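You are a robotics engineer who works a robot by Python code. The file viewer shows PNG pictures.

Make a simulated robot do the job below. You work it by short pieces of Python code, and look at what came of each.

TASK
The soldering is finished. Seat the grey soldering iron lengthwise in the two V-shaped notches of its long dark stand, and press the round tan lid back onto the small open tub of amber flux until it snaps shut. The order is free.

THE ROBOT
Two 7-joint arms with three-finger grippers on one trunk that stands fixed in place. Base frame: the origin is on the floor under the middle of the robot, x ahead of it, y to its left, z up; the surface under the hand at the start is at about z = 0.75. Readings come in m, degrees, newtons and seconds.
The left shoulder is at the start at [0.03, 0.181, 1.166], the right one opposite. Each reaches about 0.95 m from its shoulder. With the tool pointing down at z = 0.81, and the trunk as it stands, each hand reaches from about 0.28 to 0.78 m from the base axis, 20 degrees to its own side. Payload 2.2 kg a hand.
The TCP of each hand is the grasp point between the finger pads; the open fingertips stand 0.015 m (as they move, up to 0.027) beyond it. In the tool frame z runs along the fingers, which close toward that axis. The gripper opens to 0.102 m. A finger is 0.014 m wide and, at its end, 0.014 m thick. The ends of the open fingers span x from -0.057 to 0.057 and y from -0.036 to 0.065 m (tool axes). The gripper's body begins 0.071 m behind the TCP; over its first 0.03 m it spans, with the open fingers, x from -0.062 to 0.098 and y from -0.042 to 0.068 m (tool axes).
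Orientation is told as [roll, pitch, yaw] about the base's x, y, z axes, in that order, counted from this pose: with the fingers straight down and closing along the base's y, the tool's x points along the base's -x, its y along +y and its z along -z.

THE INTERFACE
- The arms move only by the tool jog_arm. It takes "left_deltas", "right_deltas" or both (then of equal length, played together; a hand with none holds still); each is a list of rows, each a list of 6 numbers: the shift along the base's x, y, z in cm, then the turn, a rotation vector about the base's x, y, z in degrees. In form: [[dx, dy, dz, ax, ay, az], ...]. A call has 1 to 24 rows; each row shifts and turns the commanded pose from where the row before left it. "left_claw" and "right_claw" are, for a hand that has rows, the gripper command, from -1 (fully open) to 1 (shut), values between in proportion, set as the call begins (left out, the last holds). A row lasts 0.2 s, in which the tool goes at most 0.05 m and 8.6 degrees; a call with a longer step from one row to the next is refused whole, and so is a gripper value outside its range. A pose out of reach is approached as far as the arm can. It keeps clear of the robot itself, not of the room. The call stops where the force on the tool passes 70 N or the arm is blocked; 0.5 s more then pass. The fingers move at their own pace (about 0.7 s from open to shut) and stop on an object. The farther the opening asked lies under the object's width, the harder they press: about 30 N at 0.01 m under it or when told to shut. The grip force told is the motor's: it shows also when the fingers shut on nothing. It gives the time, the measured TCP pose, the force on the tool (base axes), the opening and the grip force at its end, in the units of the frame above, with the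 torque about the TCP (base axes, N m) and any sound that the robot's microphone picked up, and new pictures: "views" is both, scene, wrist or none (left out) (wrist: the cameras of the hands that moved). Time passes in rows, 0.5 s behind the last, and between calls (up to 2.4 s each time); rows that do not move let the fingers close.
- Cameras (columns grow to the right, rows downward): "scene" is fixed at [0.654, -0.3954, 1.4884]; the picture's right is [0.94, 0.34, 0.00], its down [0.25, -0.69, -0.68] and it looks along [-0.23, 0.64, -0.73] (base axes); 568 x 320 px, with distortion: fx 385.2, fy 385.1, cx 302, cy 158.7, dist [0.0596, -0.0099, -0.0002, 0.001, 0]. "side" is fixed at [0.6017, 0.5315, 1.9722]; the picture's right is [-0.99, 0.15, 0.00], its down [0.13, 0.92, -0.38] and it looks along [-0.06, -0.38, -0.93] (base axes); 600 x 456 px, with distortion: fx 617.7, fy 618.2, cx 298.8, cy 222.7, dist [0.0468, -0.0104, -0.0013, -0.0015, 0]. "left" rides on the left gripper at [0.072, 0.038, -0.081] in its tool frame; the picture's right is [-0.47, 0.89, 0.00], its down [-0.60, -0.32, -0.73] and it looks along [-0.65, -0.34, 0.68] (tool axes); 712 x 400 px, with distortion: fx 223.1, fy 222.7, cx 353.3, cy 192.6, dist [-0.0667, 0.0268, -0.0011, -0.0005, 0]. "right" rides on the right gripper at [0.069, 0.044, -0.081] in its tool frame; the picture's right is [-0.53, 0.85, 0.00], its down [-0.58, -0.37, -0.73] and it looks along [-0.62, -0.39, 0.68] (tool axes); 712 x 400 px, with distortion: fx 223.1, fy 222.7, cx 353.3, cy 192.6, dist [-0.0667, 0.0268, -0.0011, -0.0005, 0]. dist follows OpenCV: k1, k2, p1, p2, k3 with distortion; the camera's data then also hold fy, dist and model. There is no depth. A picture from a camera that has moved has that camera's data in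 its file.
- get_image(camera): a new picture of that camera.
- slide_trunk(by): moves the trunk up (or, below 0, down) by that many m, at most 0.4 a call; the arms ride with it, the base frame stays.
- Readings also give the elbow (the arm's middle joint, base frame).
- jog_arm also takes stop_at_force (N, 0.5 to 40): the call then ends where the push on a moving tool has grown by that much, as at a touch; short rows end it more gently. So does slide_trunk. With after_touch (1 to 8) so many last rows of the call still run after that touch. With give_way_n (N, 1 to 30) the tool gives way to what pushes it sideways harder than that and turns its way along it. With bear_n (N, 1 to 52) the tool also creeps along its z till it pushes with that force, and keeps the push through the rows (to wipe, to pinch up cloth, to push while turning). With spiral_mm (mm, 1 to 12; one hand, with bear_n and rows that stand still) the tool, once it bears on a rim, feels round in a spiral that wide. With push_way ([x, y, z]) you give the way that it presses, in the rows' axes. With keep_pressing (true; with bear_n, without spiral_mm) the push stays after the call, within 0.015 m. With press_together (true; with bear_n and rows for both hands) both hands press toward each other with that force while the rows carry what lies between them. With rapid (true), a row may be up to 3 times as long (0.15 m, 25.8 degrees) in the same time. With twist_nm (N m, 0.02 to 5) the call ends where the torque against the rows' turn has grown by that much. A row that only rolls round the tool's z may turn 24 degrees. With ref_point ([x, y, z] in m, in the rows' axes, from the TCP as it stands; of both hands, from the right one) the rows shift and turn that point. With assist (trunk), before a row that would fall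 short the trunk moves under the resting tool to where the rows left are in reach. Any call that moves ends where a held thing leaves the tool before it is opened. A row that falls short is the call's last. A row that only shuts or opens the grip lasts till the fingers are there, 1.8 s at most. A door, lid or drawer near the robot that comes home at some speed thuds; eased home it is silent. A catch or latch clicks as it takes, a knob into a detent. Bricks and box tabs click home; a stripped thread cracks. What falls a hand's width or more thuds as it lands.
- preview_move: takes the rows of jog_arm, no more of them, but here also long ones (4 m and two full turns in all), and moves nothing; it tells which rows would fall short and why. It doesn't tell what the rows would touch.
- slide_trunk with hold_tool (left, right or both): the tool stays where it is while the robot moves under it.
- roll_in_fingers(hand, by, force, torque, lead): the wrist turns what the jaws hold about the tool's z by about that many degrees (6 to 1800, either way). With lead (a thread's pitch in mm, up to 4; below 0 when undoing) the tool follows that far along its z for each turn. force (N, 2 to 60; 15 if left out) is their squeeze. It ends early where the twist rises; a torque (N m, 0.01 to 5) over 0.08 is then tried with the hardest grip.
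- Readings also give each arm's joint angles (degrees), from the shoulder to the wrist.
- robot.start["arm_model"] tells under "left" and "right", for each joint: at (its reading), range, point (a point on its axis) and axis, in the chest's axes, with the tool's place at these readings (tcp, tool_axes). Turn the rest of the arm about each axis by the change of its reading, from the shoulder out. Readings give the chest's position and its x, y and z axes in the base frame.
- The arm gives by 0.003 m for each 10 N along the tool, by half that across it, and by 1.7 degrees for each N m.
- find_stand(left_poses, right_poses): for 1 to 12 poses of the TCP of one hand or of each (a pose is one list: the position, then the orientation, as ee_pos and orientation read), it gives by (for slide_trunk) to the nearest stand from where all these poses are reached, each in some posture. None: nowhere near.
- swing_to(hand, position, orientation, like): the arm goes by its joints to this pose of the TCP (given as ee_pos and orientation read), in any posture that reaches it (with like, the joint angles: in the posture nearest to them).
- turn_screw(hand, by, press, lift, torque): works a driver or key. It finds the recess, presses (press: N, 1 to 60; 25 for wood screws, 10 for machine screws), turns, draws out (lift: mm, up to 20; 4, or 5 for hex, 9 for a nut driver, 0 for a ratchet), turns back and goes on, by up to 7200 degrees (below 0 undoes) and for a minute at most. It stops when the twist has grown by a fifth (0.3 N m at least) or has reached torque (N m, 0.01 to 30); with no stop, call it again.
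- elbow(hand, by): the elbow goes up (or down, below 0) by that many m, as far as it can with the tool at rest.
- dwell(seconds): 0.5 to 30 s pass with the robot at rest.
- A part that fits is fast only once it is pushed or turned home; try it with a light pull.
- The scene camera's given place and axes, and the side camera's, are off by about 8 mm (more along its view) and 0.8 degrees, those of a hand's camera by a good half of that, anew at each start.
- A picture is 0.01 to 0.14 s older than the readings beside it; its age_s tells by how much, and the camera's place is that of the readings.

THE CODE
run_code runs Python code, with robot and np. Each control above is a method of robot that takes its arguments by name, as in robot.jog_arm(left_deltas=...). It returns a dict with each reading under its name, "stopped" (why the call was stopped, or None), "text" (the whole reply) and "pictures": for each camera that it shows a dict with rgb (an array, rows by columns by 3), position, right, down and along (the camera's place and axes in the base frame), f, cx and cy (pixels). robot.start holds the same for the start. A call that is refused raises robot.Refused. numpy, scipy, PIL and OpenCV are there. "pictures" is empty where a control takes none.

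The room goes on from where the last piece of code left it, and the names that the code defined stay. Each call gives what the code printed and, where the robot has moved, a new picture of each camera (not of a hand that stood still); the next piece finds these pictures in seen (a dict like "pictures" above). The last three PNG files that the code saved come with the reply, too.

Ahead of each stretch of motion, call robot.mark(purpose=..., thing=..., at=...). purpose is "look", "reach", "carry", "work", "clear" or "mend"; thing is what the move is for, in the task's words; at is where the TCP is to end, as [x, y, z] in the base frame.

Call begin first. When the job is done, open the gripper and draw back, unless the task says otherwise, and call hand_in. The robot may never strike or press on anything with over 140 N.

Request:
begin()

```text
The code runs in /workdir/runs/start0.
time: 0.0
left_ee_pos: [0.349, 0.3507, 1.0388]
left_orientation: [0.0, 0.1, 0.0]
left_force: [0.1, -1.1, 0.8]
left_moment: [-0.01, 0.02, 0.01]
left_grip_width: 0.1
left_grip_force: 0.0
left_joint angles: [21.2, -0.2, 8.6, 125.5, -28.4, 42.2, -0.6]
left_elbow: [0.0894, 0.3284, 1.5048]
right_ee_pos: [0.4937, -0.028, 0.9534]
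right_orientation: [0.0, 0.1, 0.0]
right_force: [0.4, -1.1, 1.3]
right_moment: [0.0, -0.02, 0.01]
right_grip_width: 0.0997
right_grip_force: 0.0
right_joint angles: [-17.9, 38.3, 9.0, 102.8, -30.3, 40.3, 43.0]
right_elbow: [0.2951, -0.1843, 1.427]
trunk travel left (down, up): [-0.25, 0.29]
chest position: [0.003, 0.0002, 1.1637]
chest axes: [[1.0, 0.0, -0.0026], [0.0, 1.0, -0.0011], [0.0026, 0.0011, 1.0]]
at 0 s; pictures: scene, right, left, side
```

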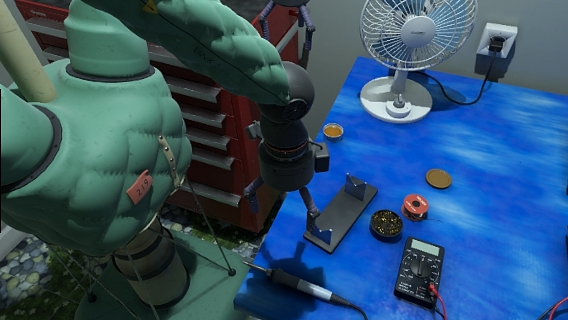

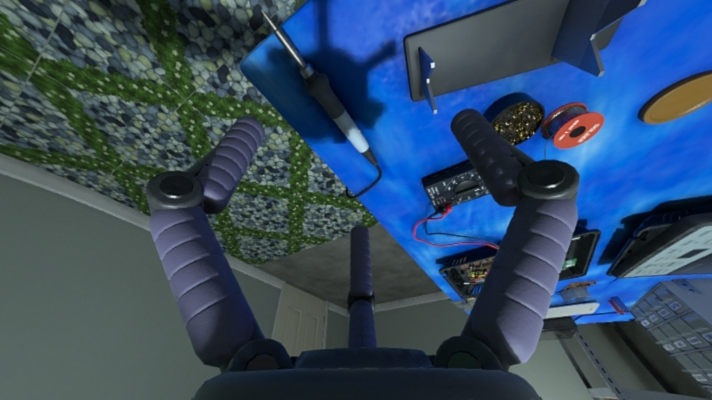

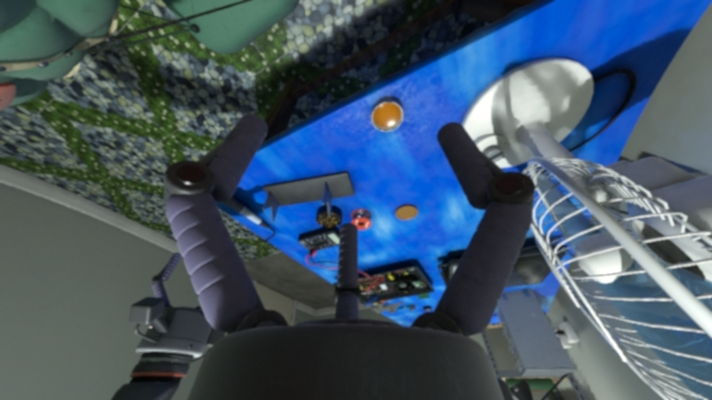

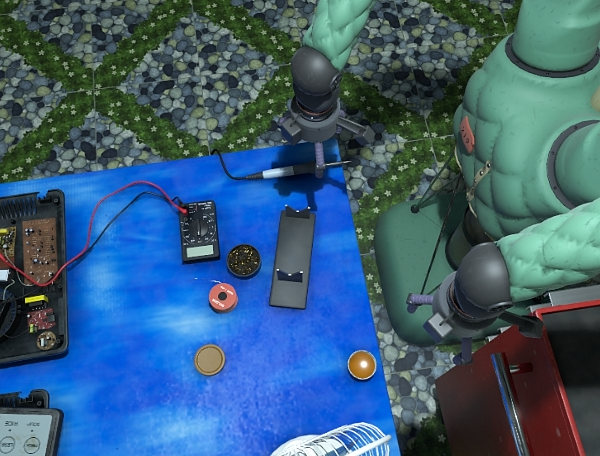

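```python
import cv2, os
from PIL import Image
print(os.getcwd())
S=robot.start
print(S.keys())
for k,v in S['pictures'].items():
    print(k,{a:(b if a!='rgb' else b.shape) for a,b in v.items()})
print(S['arm_model'])
def crop(p,box,sc,name,grid=True):
    im=Image.fromarray(p['rgb'] if isinstance(p,dict) else p).crop(box)
    im=im.resize((im.width*sc,im.height*sc),Image.BICUBIC)
    im.save(name)
P0=S['pictures']
crop(P0['side'],(180,130,400,400),5,'a.png')
crop(P0['scene'],(220,100,480,320),5,'b.png')
crop(P0['right'],(230,0,712,220),3,'c.png')
```

```text
/workdir/runs/start0
dict_keys(['stopped', 'text', 'time', 'left_ee_pos', 'left_orientation', 'left_force', 'left_moment', 'left_grip_width', 'left_grip_force', 'left_joint angles', 'left_elbow', 'right_ee_pos', 'right_orientation', 'right_force', 'right_moment', 'right_grip_width', 'right_grip_force', 'right_joint angles', 'right_elbow', 'trunk travel left (down, up)', 'chest position', 'chest axes', 'pictures', 'arm_model'])
scene {'position': array([ 0.654 , -0.3954,  1.4884]), 'right': array([0.9413, 0.3376, 0.    ]), 'down': array([ 0.2462, -0.6866, -0.6841]), 'along': array([-0.2309,  0.644 , -0.7294]), 'f': 385.2, 'cx': 302.0, 'cy': 158.7, 'fy': 385.1, 'dist': array([ 0.0596, -0.0099, -0.0002,  0.001 ,  0.    ]), 'model': 'radial', 'age_s': 0.116, 'rgb': (320, 568, 3)}
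right {'position': array([0.4272, 0.0161, 1.0354]), 'right': array([ 5.334e-01,  8.459e-01, -6.000e-04]), 'down': array([ 0.5777, -0.3638,  0.7306]), 'along': array([ 0.6178, -0.39  , -0.6828]), 'f': 223.1, 'cx': 353.3, 'cy': 192.6, 'fy': 222.7, 'dist': array([-0.0667,  0.0268, -0.0011, -0.0005,  0.    ]), 'model': 'radial', 'age_s': 0.044, 'rgb': (400, 712, 3)}
left {'position': array([0.277 , 0.39  , 1.1203]), 'right': array([ 4.652e-01,  8.852e-01, -3.000e-04]), 'down': array([ 0.605 , -0.3178,  0.73  ]), 'along': array([ 0.6461, -0.3397, -0.6835]), 'f': 223.1, 'cx': 353.3, 'cy': 192.6, 'fy': 222.7, 'dist': array([-0.0667,  0.0268, -0.0011, -0.0005,  0.    ]), 'model': 'radial', 'age_s': 0.05, 'rgb': (400, 712, 3)}
side {'position': array([0.6017, 0.5315, 1.9722]), 'right': array([-0.9893,  0.1458,  0.    ]), 'down': array([ 0.1349,  0.9153, -0.3796]), 'along': array([-0.0553, -0.3755, -0.9252]), 'f': 617.7, 'cx': 298.8, 'cy': 222.7, 'fy': 618.2, 'dist': array([ 0.0468, -0.0104, -0.0013, -0.0015,  0.    ]), 'model': 'radial', 'age_s': 0.099, 'rgb': (456, 600, 3)}
{'left': {'at': [21.16, -0.23, 8.56, 125.47, -28.37, 42.22, -0.63], 'range': [[-129.0, 129.0], [-84.0, 118.0], [-26.0, 95.0], [2.0, 147.0], [-164.0, 164.0], [-115.0, 115.0], [-172.0, 172.0]], 'point': [[0.0273, 0.1227, -0.1558], [0.0269, 0.18, 0.0016], [0.0258, 0.2438, 0.1776], [0.0857, 0.3272, 0.3387], [0.1848, 0.3464, 0.2797], [0.3435, 0.3483, 0.1063], [0.3438, 0.3484, 0.0363]], 'axis': [[-0.0025, 0.3419, 0.9397], [-0.3601, 0.8764, -0.3198], [-0.3601, 0.8764, -0.3198], [-0.3601, 0.8764, -0.3198], [-0.675, -0.0081, 0.7378], [-0.0109, 0.9999, 0.0011], [-0.0042, -0.0011, 1.0]], 'slides': [False, False, False, False, False, False, False], 'tcp': [0.3444, 0.3486, -0.1222], 'tool_axes': [[-1.0, 0.0001, -0.0042],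 [0.0001, 1.0, 0.0011], [0.0042, 0.0011, -1.0]]}, 'right': {'at': [-17.93, 38.31, 8.98, 102.79, -30.32, 40.33, 43.0], 'range': [[-129.0, 129.0], [-84.0, 118.0], [-26.0, 95.0], [2.0, 147.0], [-164.0, 164.0], [-115.0, 115.0], [-172.0, 172.0]], 'point': [[0.0273, -0.1249, -0.1561], [0.0269, -0.1825, 0.0012], [0.137, -0.1994, 0.1517], [0.2921, -0.1863, 0.2624], [0.3761, -0.1344, 0.1998], [0.4881, -0.0304, 0.0212], [0.4884, -0.0304, -0.0488]], 'axis': [[0.0025, 0.3439, -0.939], [-0.3087, 0.8934, 0.3264], [-0.3087, 0.8934, 0.3264], [-0.3087, 0.8934, 0.3264], [0.4766, 0.4422, -0.7598], [-0.682, 0.7314, -0.0021], [0.0042, 0.0011, -1.0]], 'slides': [False, False, False, False, False, False, False], 'tcp': [0.489, -0.0302, -0.2073], 'tool_axes': [[-1.0, 0.0, -0.0042], [0.0, 1.0, 0.0011], [0.0042, 0.0011, -1.0]]}}
at 0 s; pictures: a.png, b.png, c.png
```

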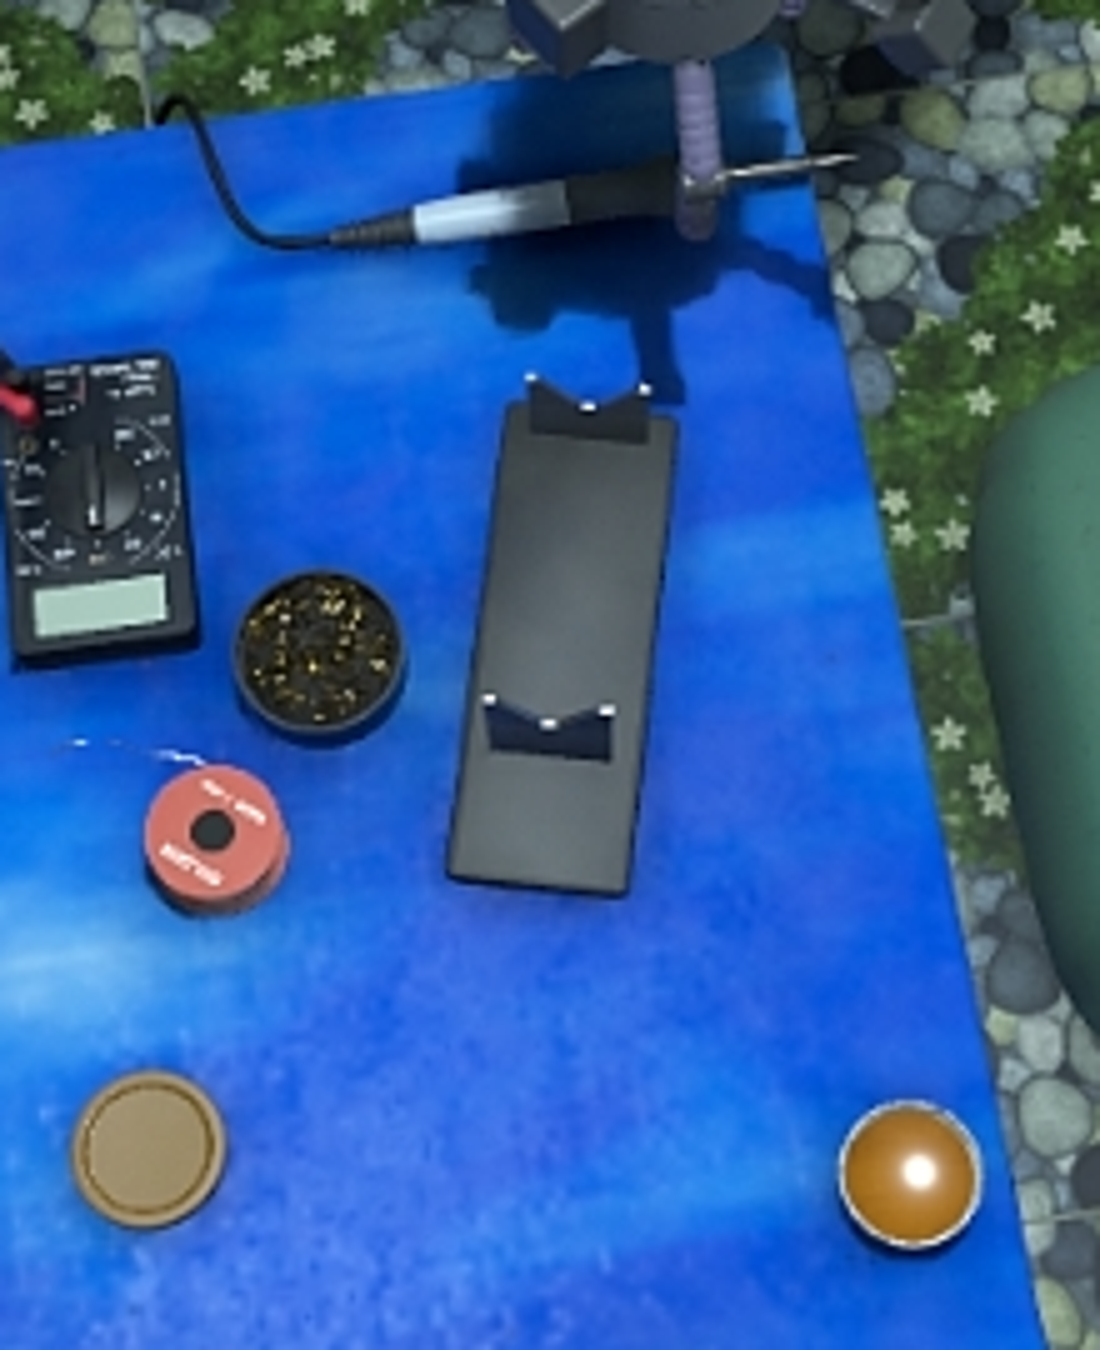

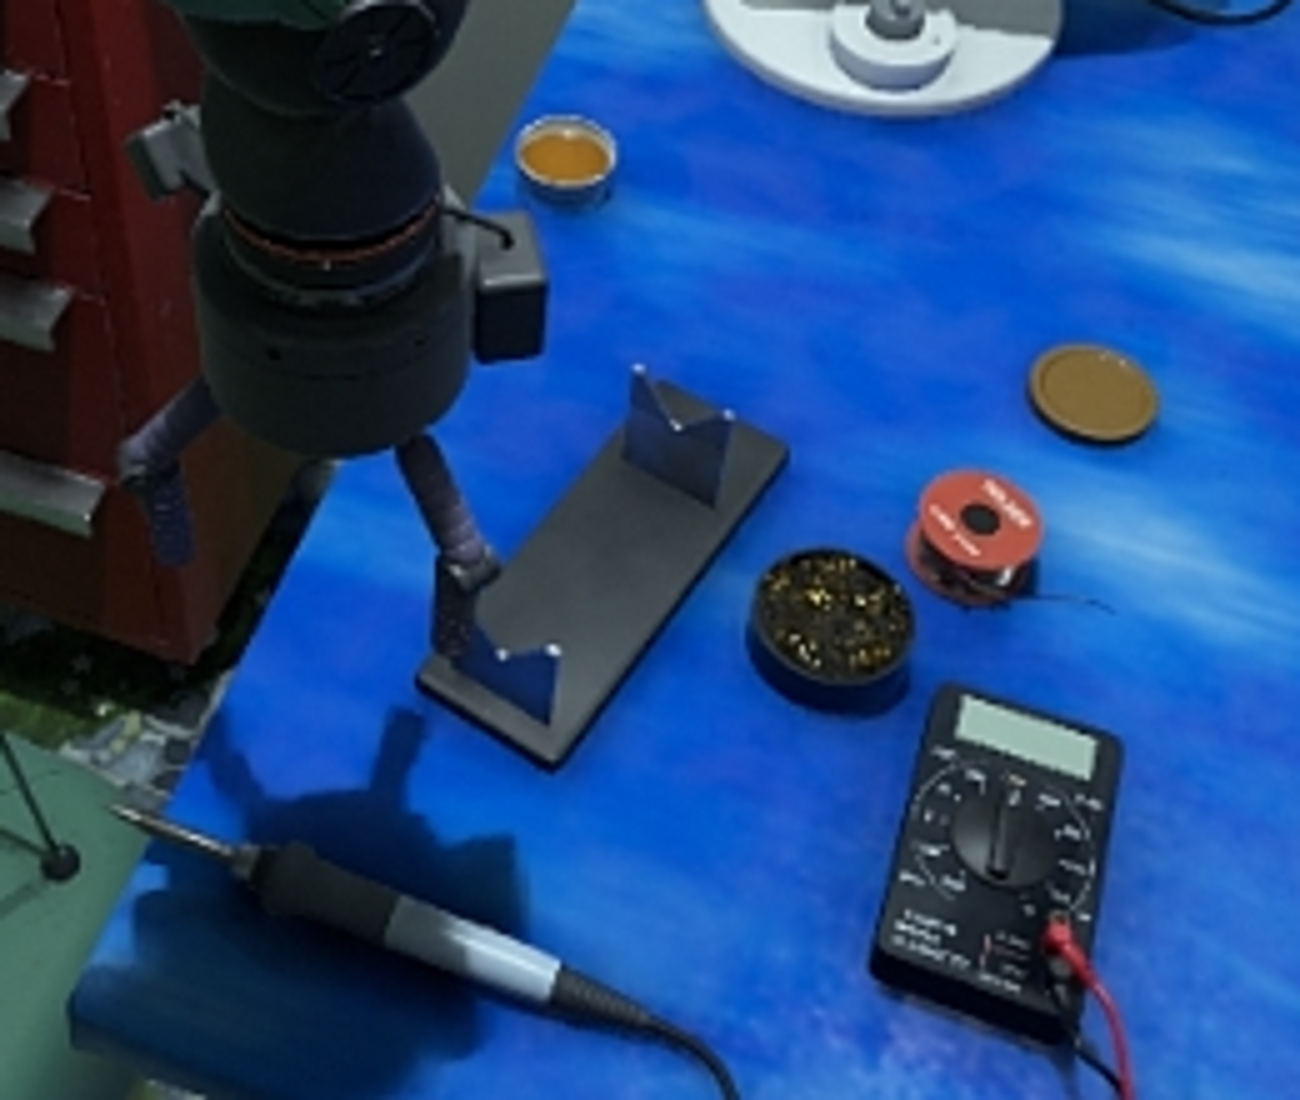

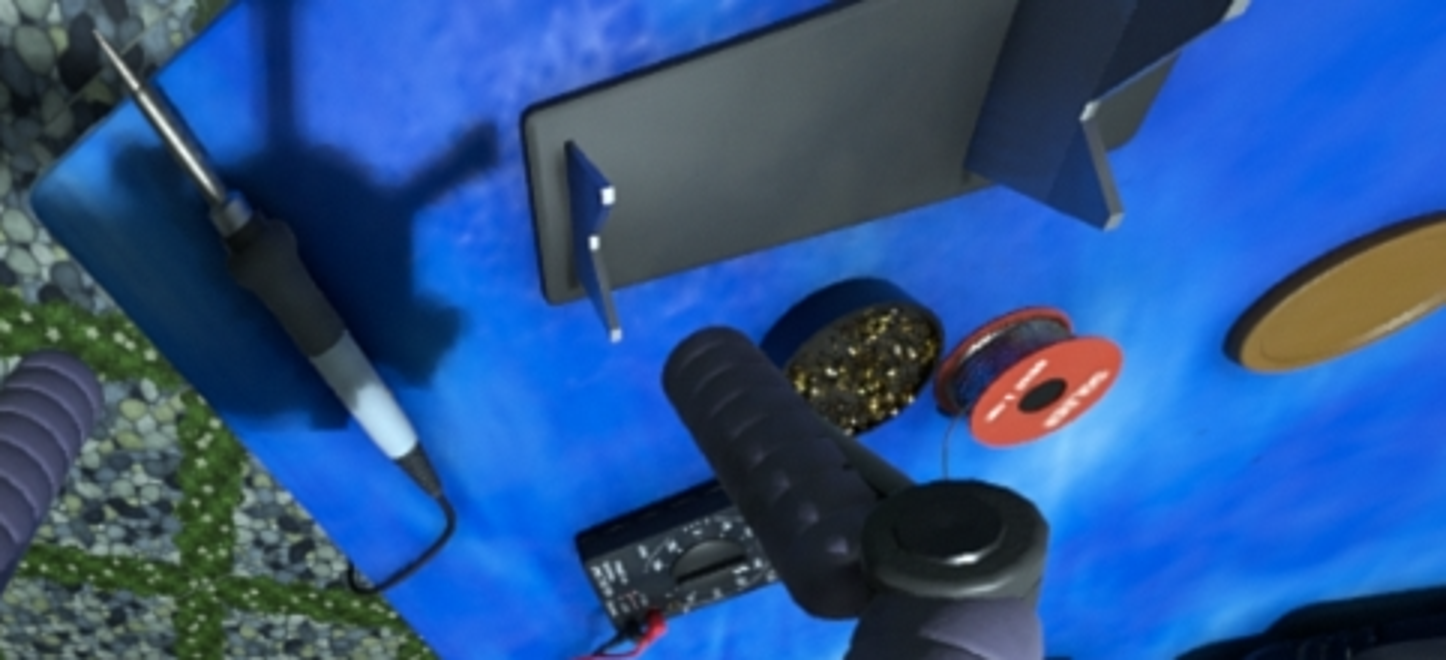

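```python
from PIL import ImageDraw
from scipy.spatial.transform import Rotation as Rot
from scipy.optimize import least_squares
def crop(p,box,sc,name,step=10,pts=None,gam=1.0,lines=None):
    a=p['rgb'] if isinstance(p,dict) else p
    if gam!=1.0: a=(255*(a/255.)**gam).astype(np.uint8)
    im=Image.fromarray(np.asarray(a).astype(np.uint8)).crop(box)
    im=im.resize((im.width*sc,im.height*sc),Image.BICUBIC)
    d=ImageDraw.Draw(im)
    f=lambda u,v:((u-box[0]+.5)*sc,(v-box[1]+.5)*sc)
    if step:
        for u in range((box[0]//step+1)*step,box[2],step):
            x,_=f(u,0); d.line([x,0,x,8],fill='yellow'); d.text((x+2,8),str(u),fill='yellow')
            for v in range((box[1]//step+1)*step,box[3],step):
                x,y=f(u,v); d.point([(x,y),(x+1,y),(x,y+1),(x+1,y+1)],fill='yellow')
        for v in range((box[1]//step+1)*step,box[3],step):
            _,y=f(0,v); d.line([0,y,8,y],fill='yellow'); d.text((10,y-4),str(v),fill='yellow')
    if pts is not None:
        for u,v in pts:
            x,y=f(u,v); d.ellipse([x-2,y-2,x+2,y+2],outline='red')
    if lines is not None:
        for L in lines:
            d.line([f(u,v) for u,v in L],fill='lime')
    im.save(name)
def avgpic(cam,n=6):
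    ps=[robot.get_image(camera=cam)['pictures'][cam] for i in range(n)]
    q=dict(ps[-1]); q['rgb']=np.mean([p['rgb'].astype(float) for p in ps],0).round().astype(np.uint8)
    return q
A0={c:avgpic(c) for c in ['scene','side','left','right']}
crop(A0['side'],(230,140,370,320),7,'a.png',gam=.75)
crop(A0['scene'],(235,160,390,320),8,'b.png',gam=.75)
crop(A0['left'],(200,85,440,260),6,'c.png',gam=.85)
```

```text
at 0 s; pictures: a.png, b.png, c.png
```

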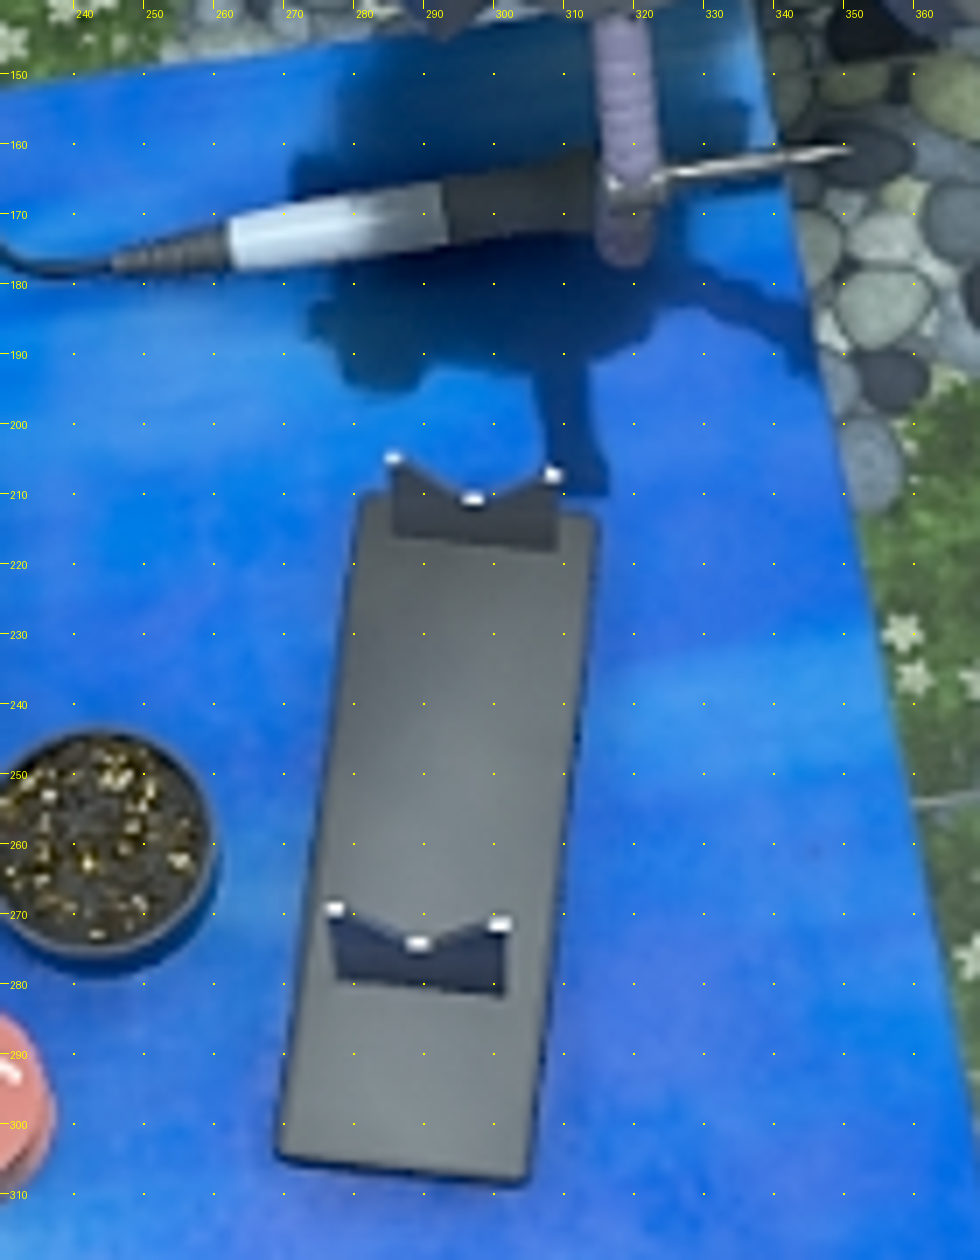

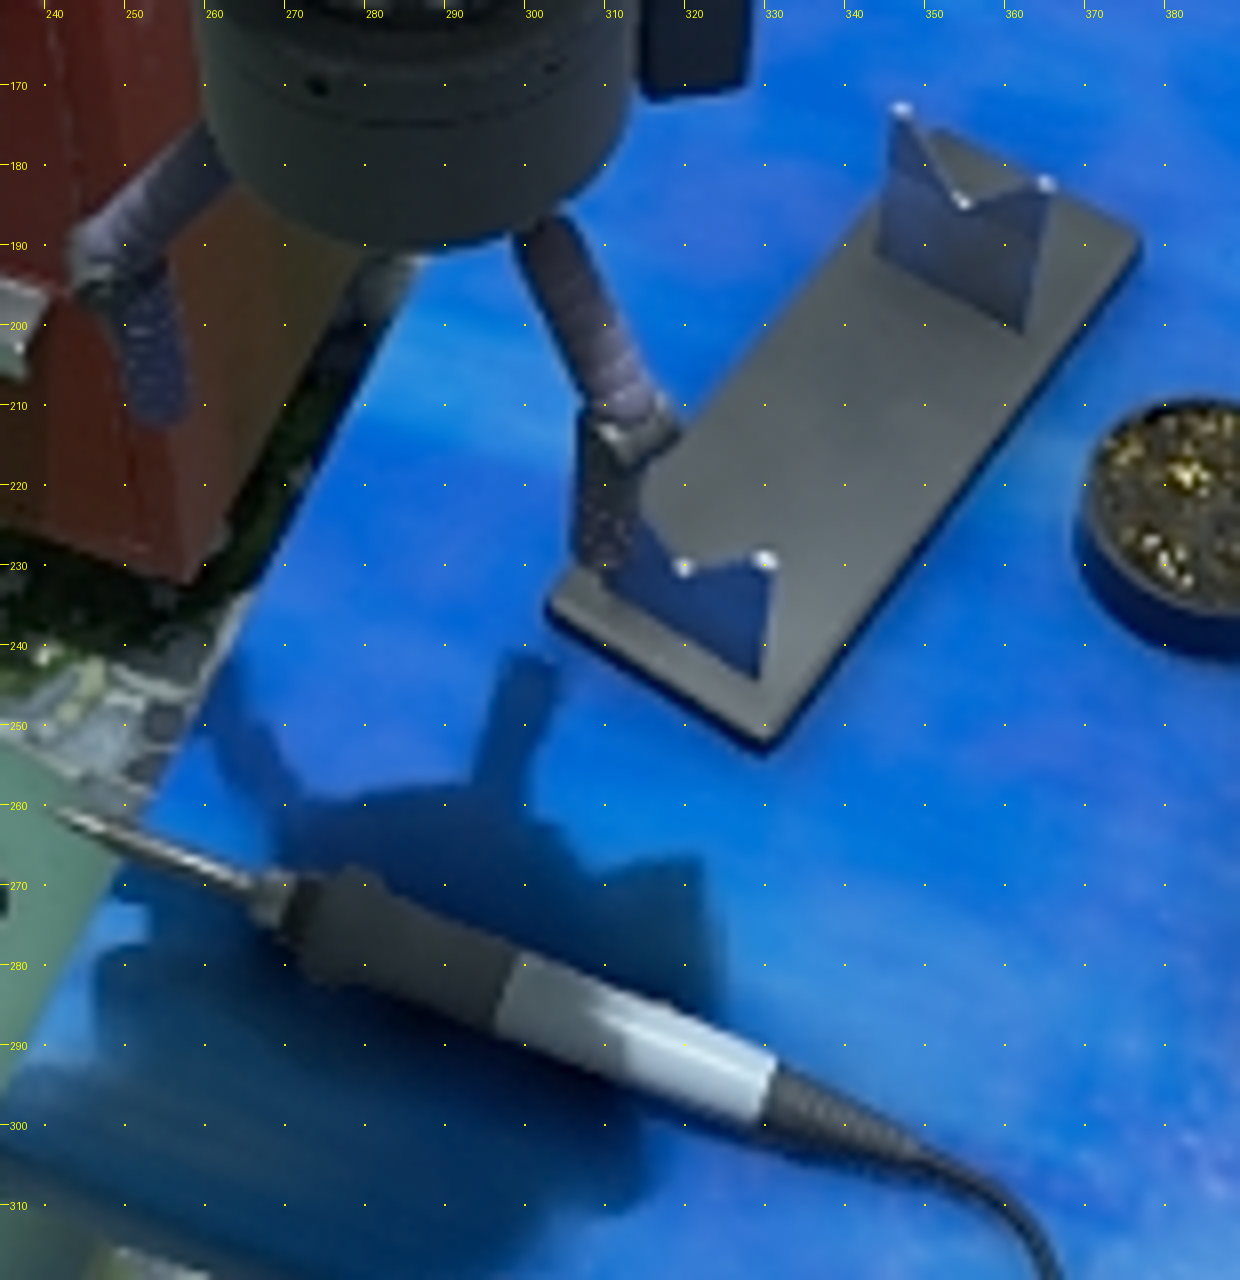

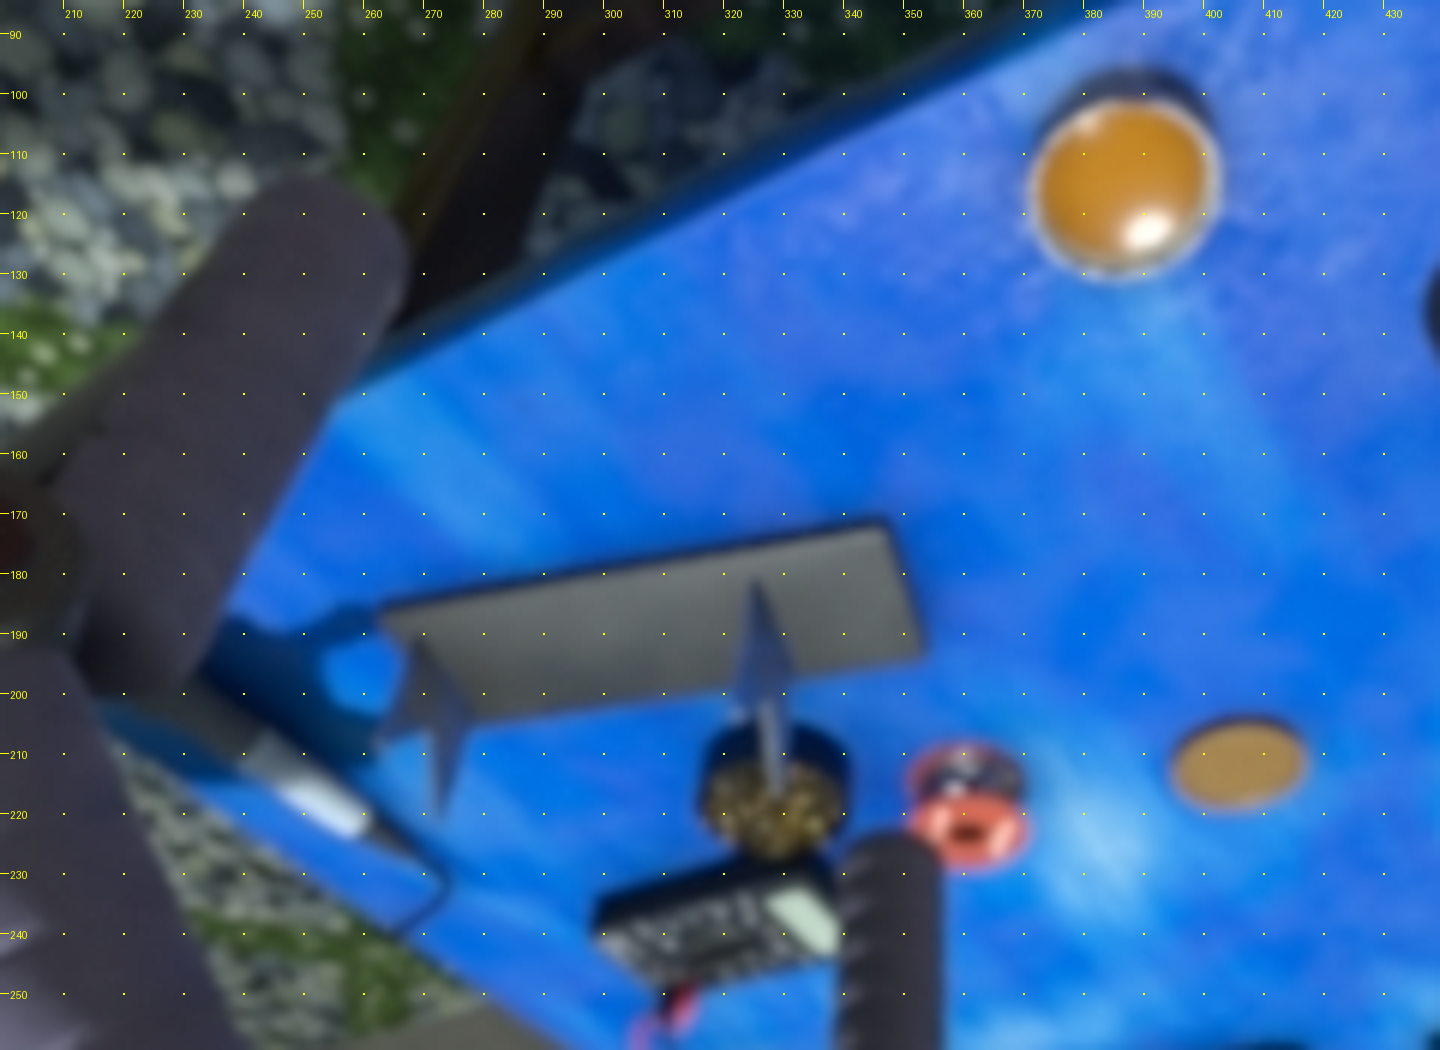

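```python
crop(A0['right'],(235,0,455,205),6,'a.png',gam=.7)
crop(A0['right'],(490,0,712,160),6,'b.png',gam=.7)
crop(A0['scene'],(315,115,465,265),9,'c.png',gam=.85)
```

```text
at 0 s; pictures: a.png, b.png, c.png
```

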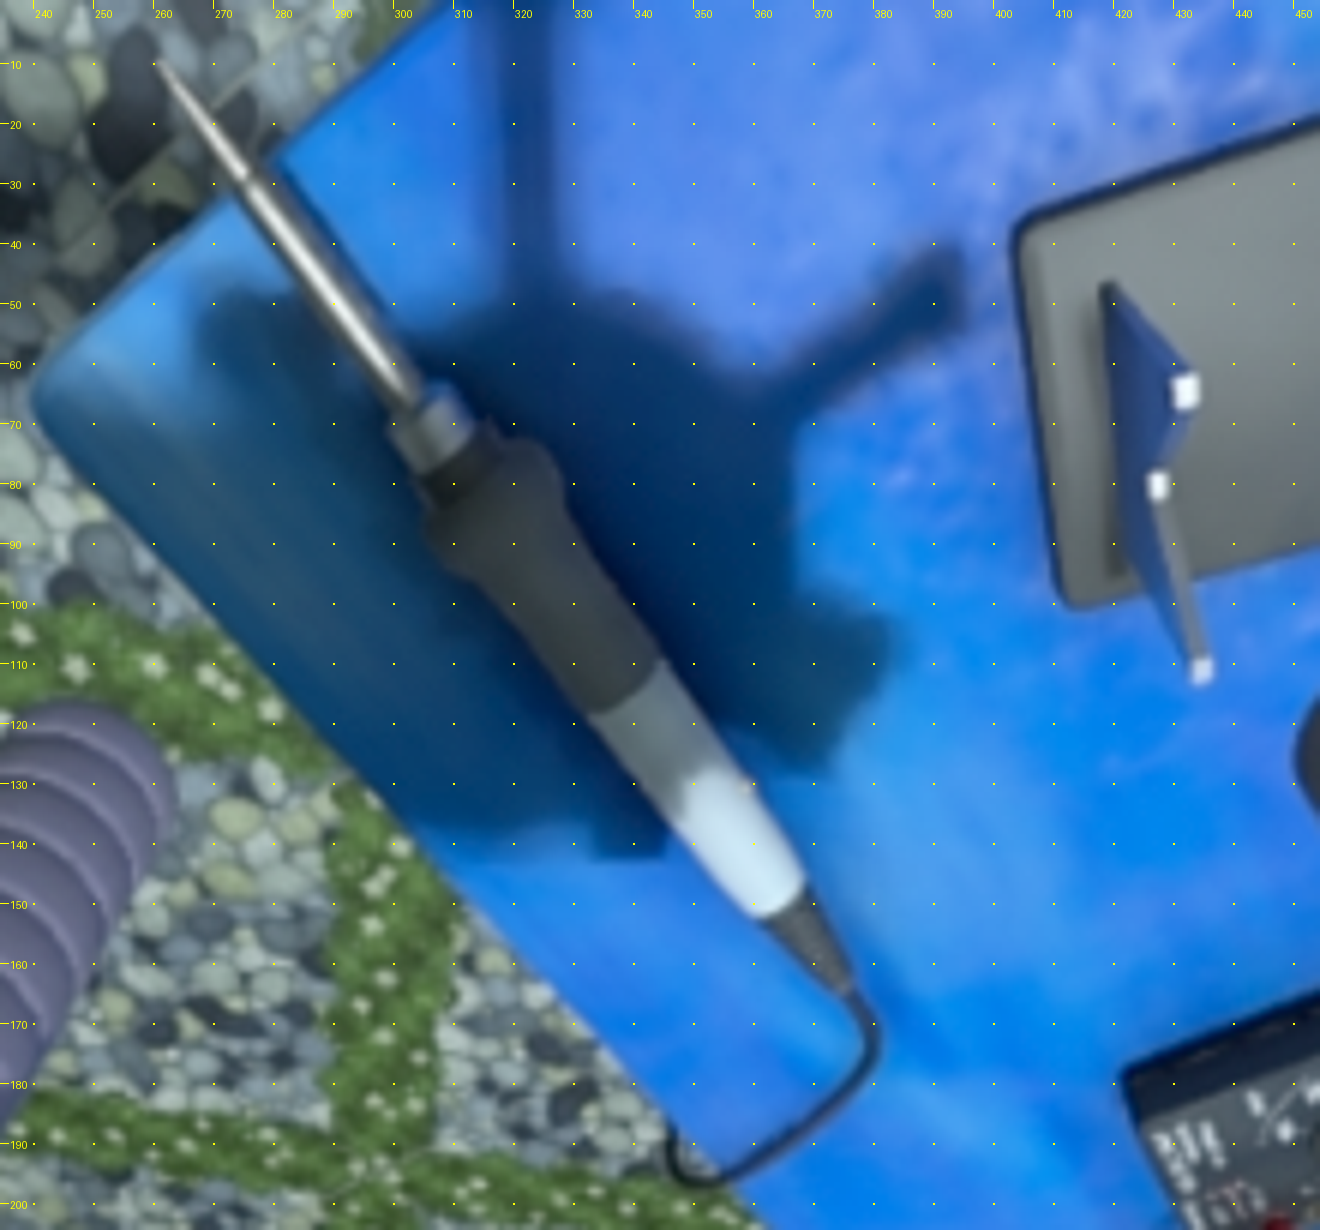

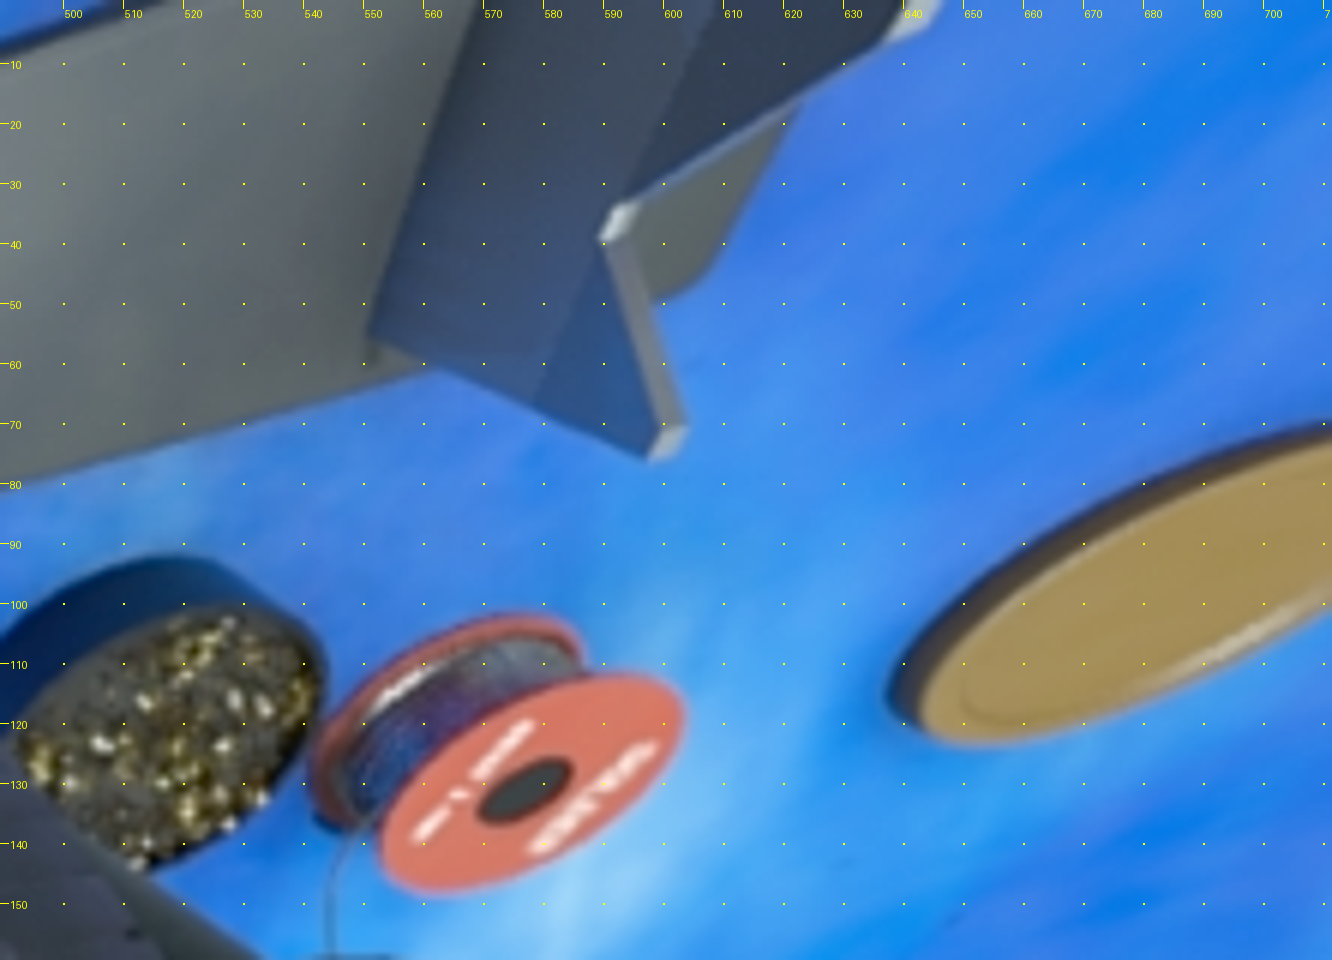

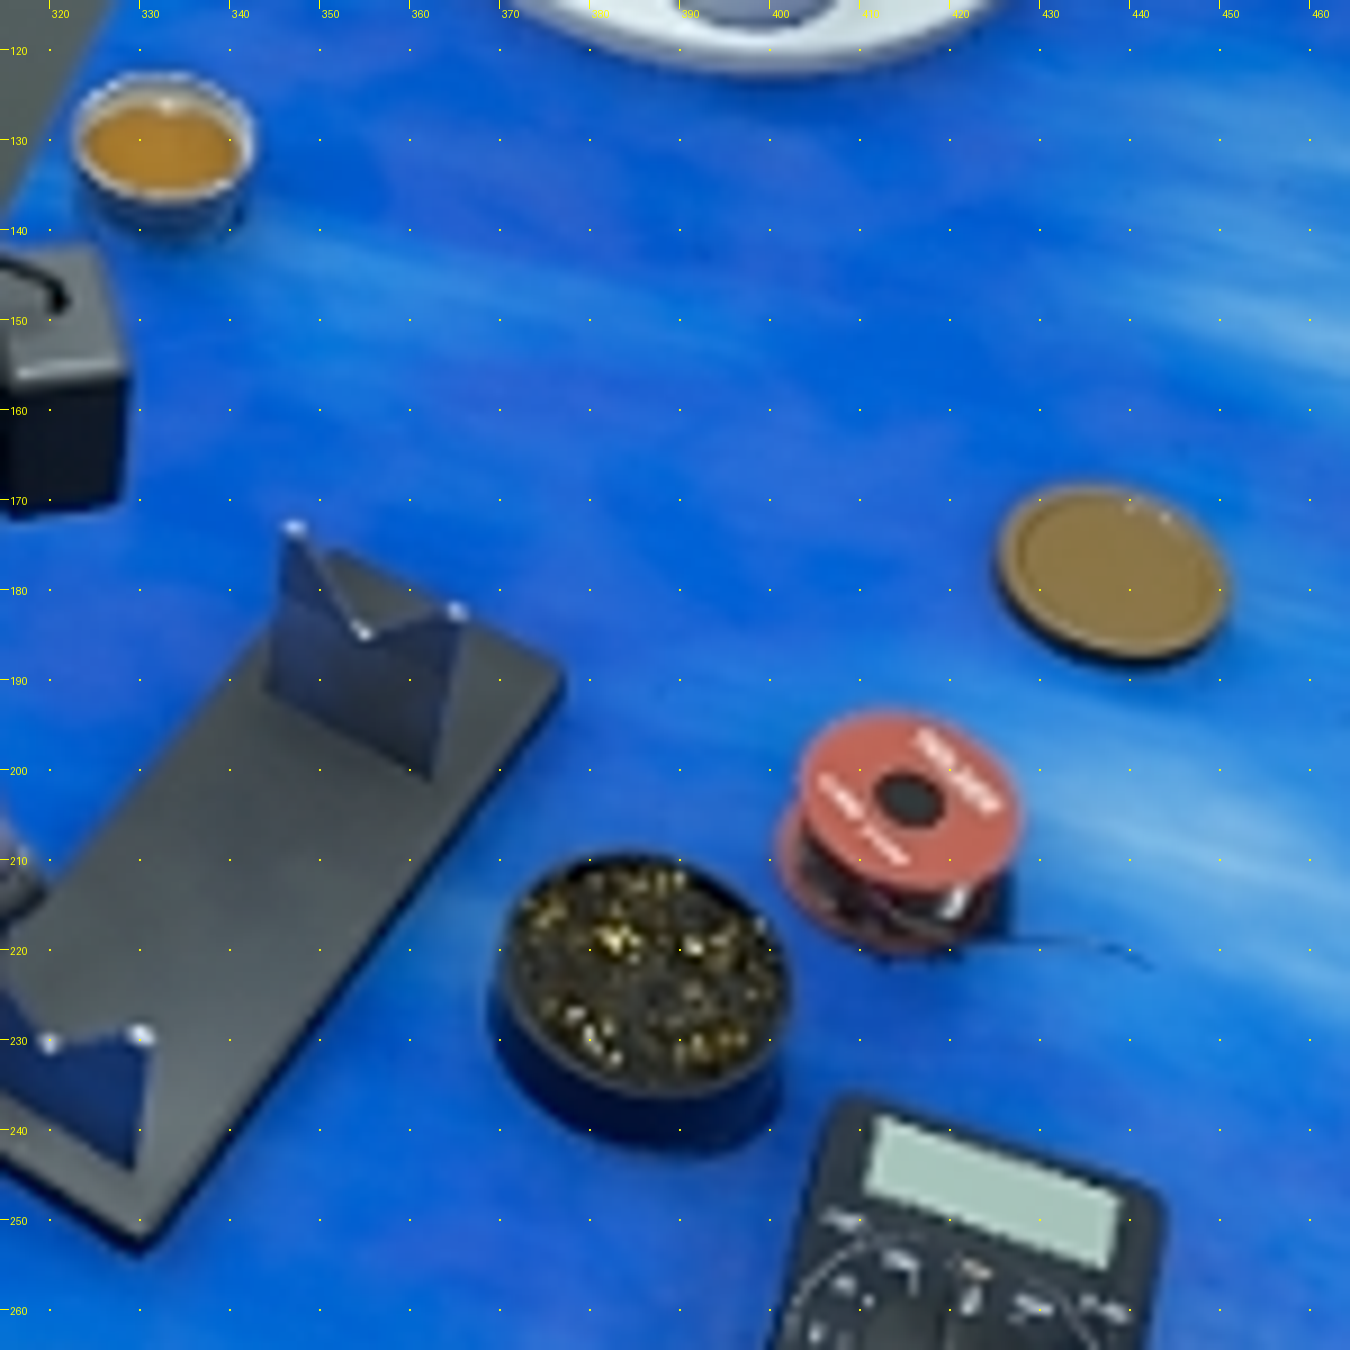

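```python
crop(A0['side'],(175,235,385,390),7,'a.png',gam=.85)
crop(A0['side'],(260,80,390,190),8,'b.png',gam=.7)
crop(A0['side'],(390,240,560,380),7,'c.png',gam=.7)
```

```text
at 0 s; pictures: a.png, b.png, c.png
```

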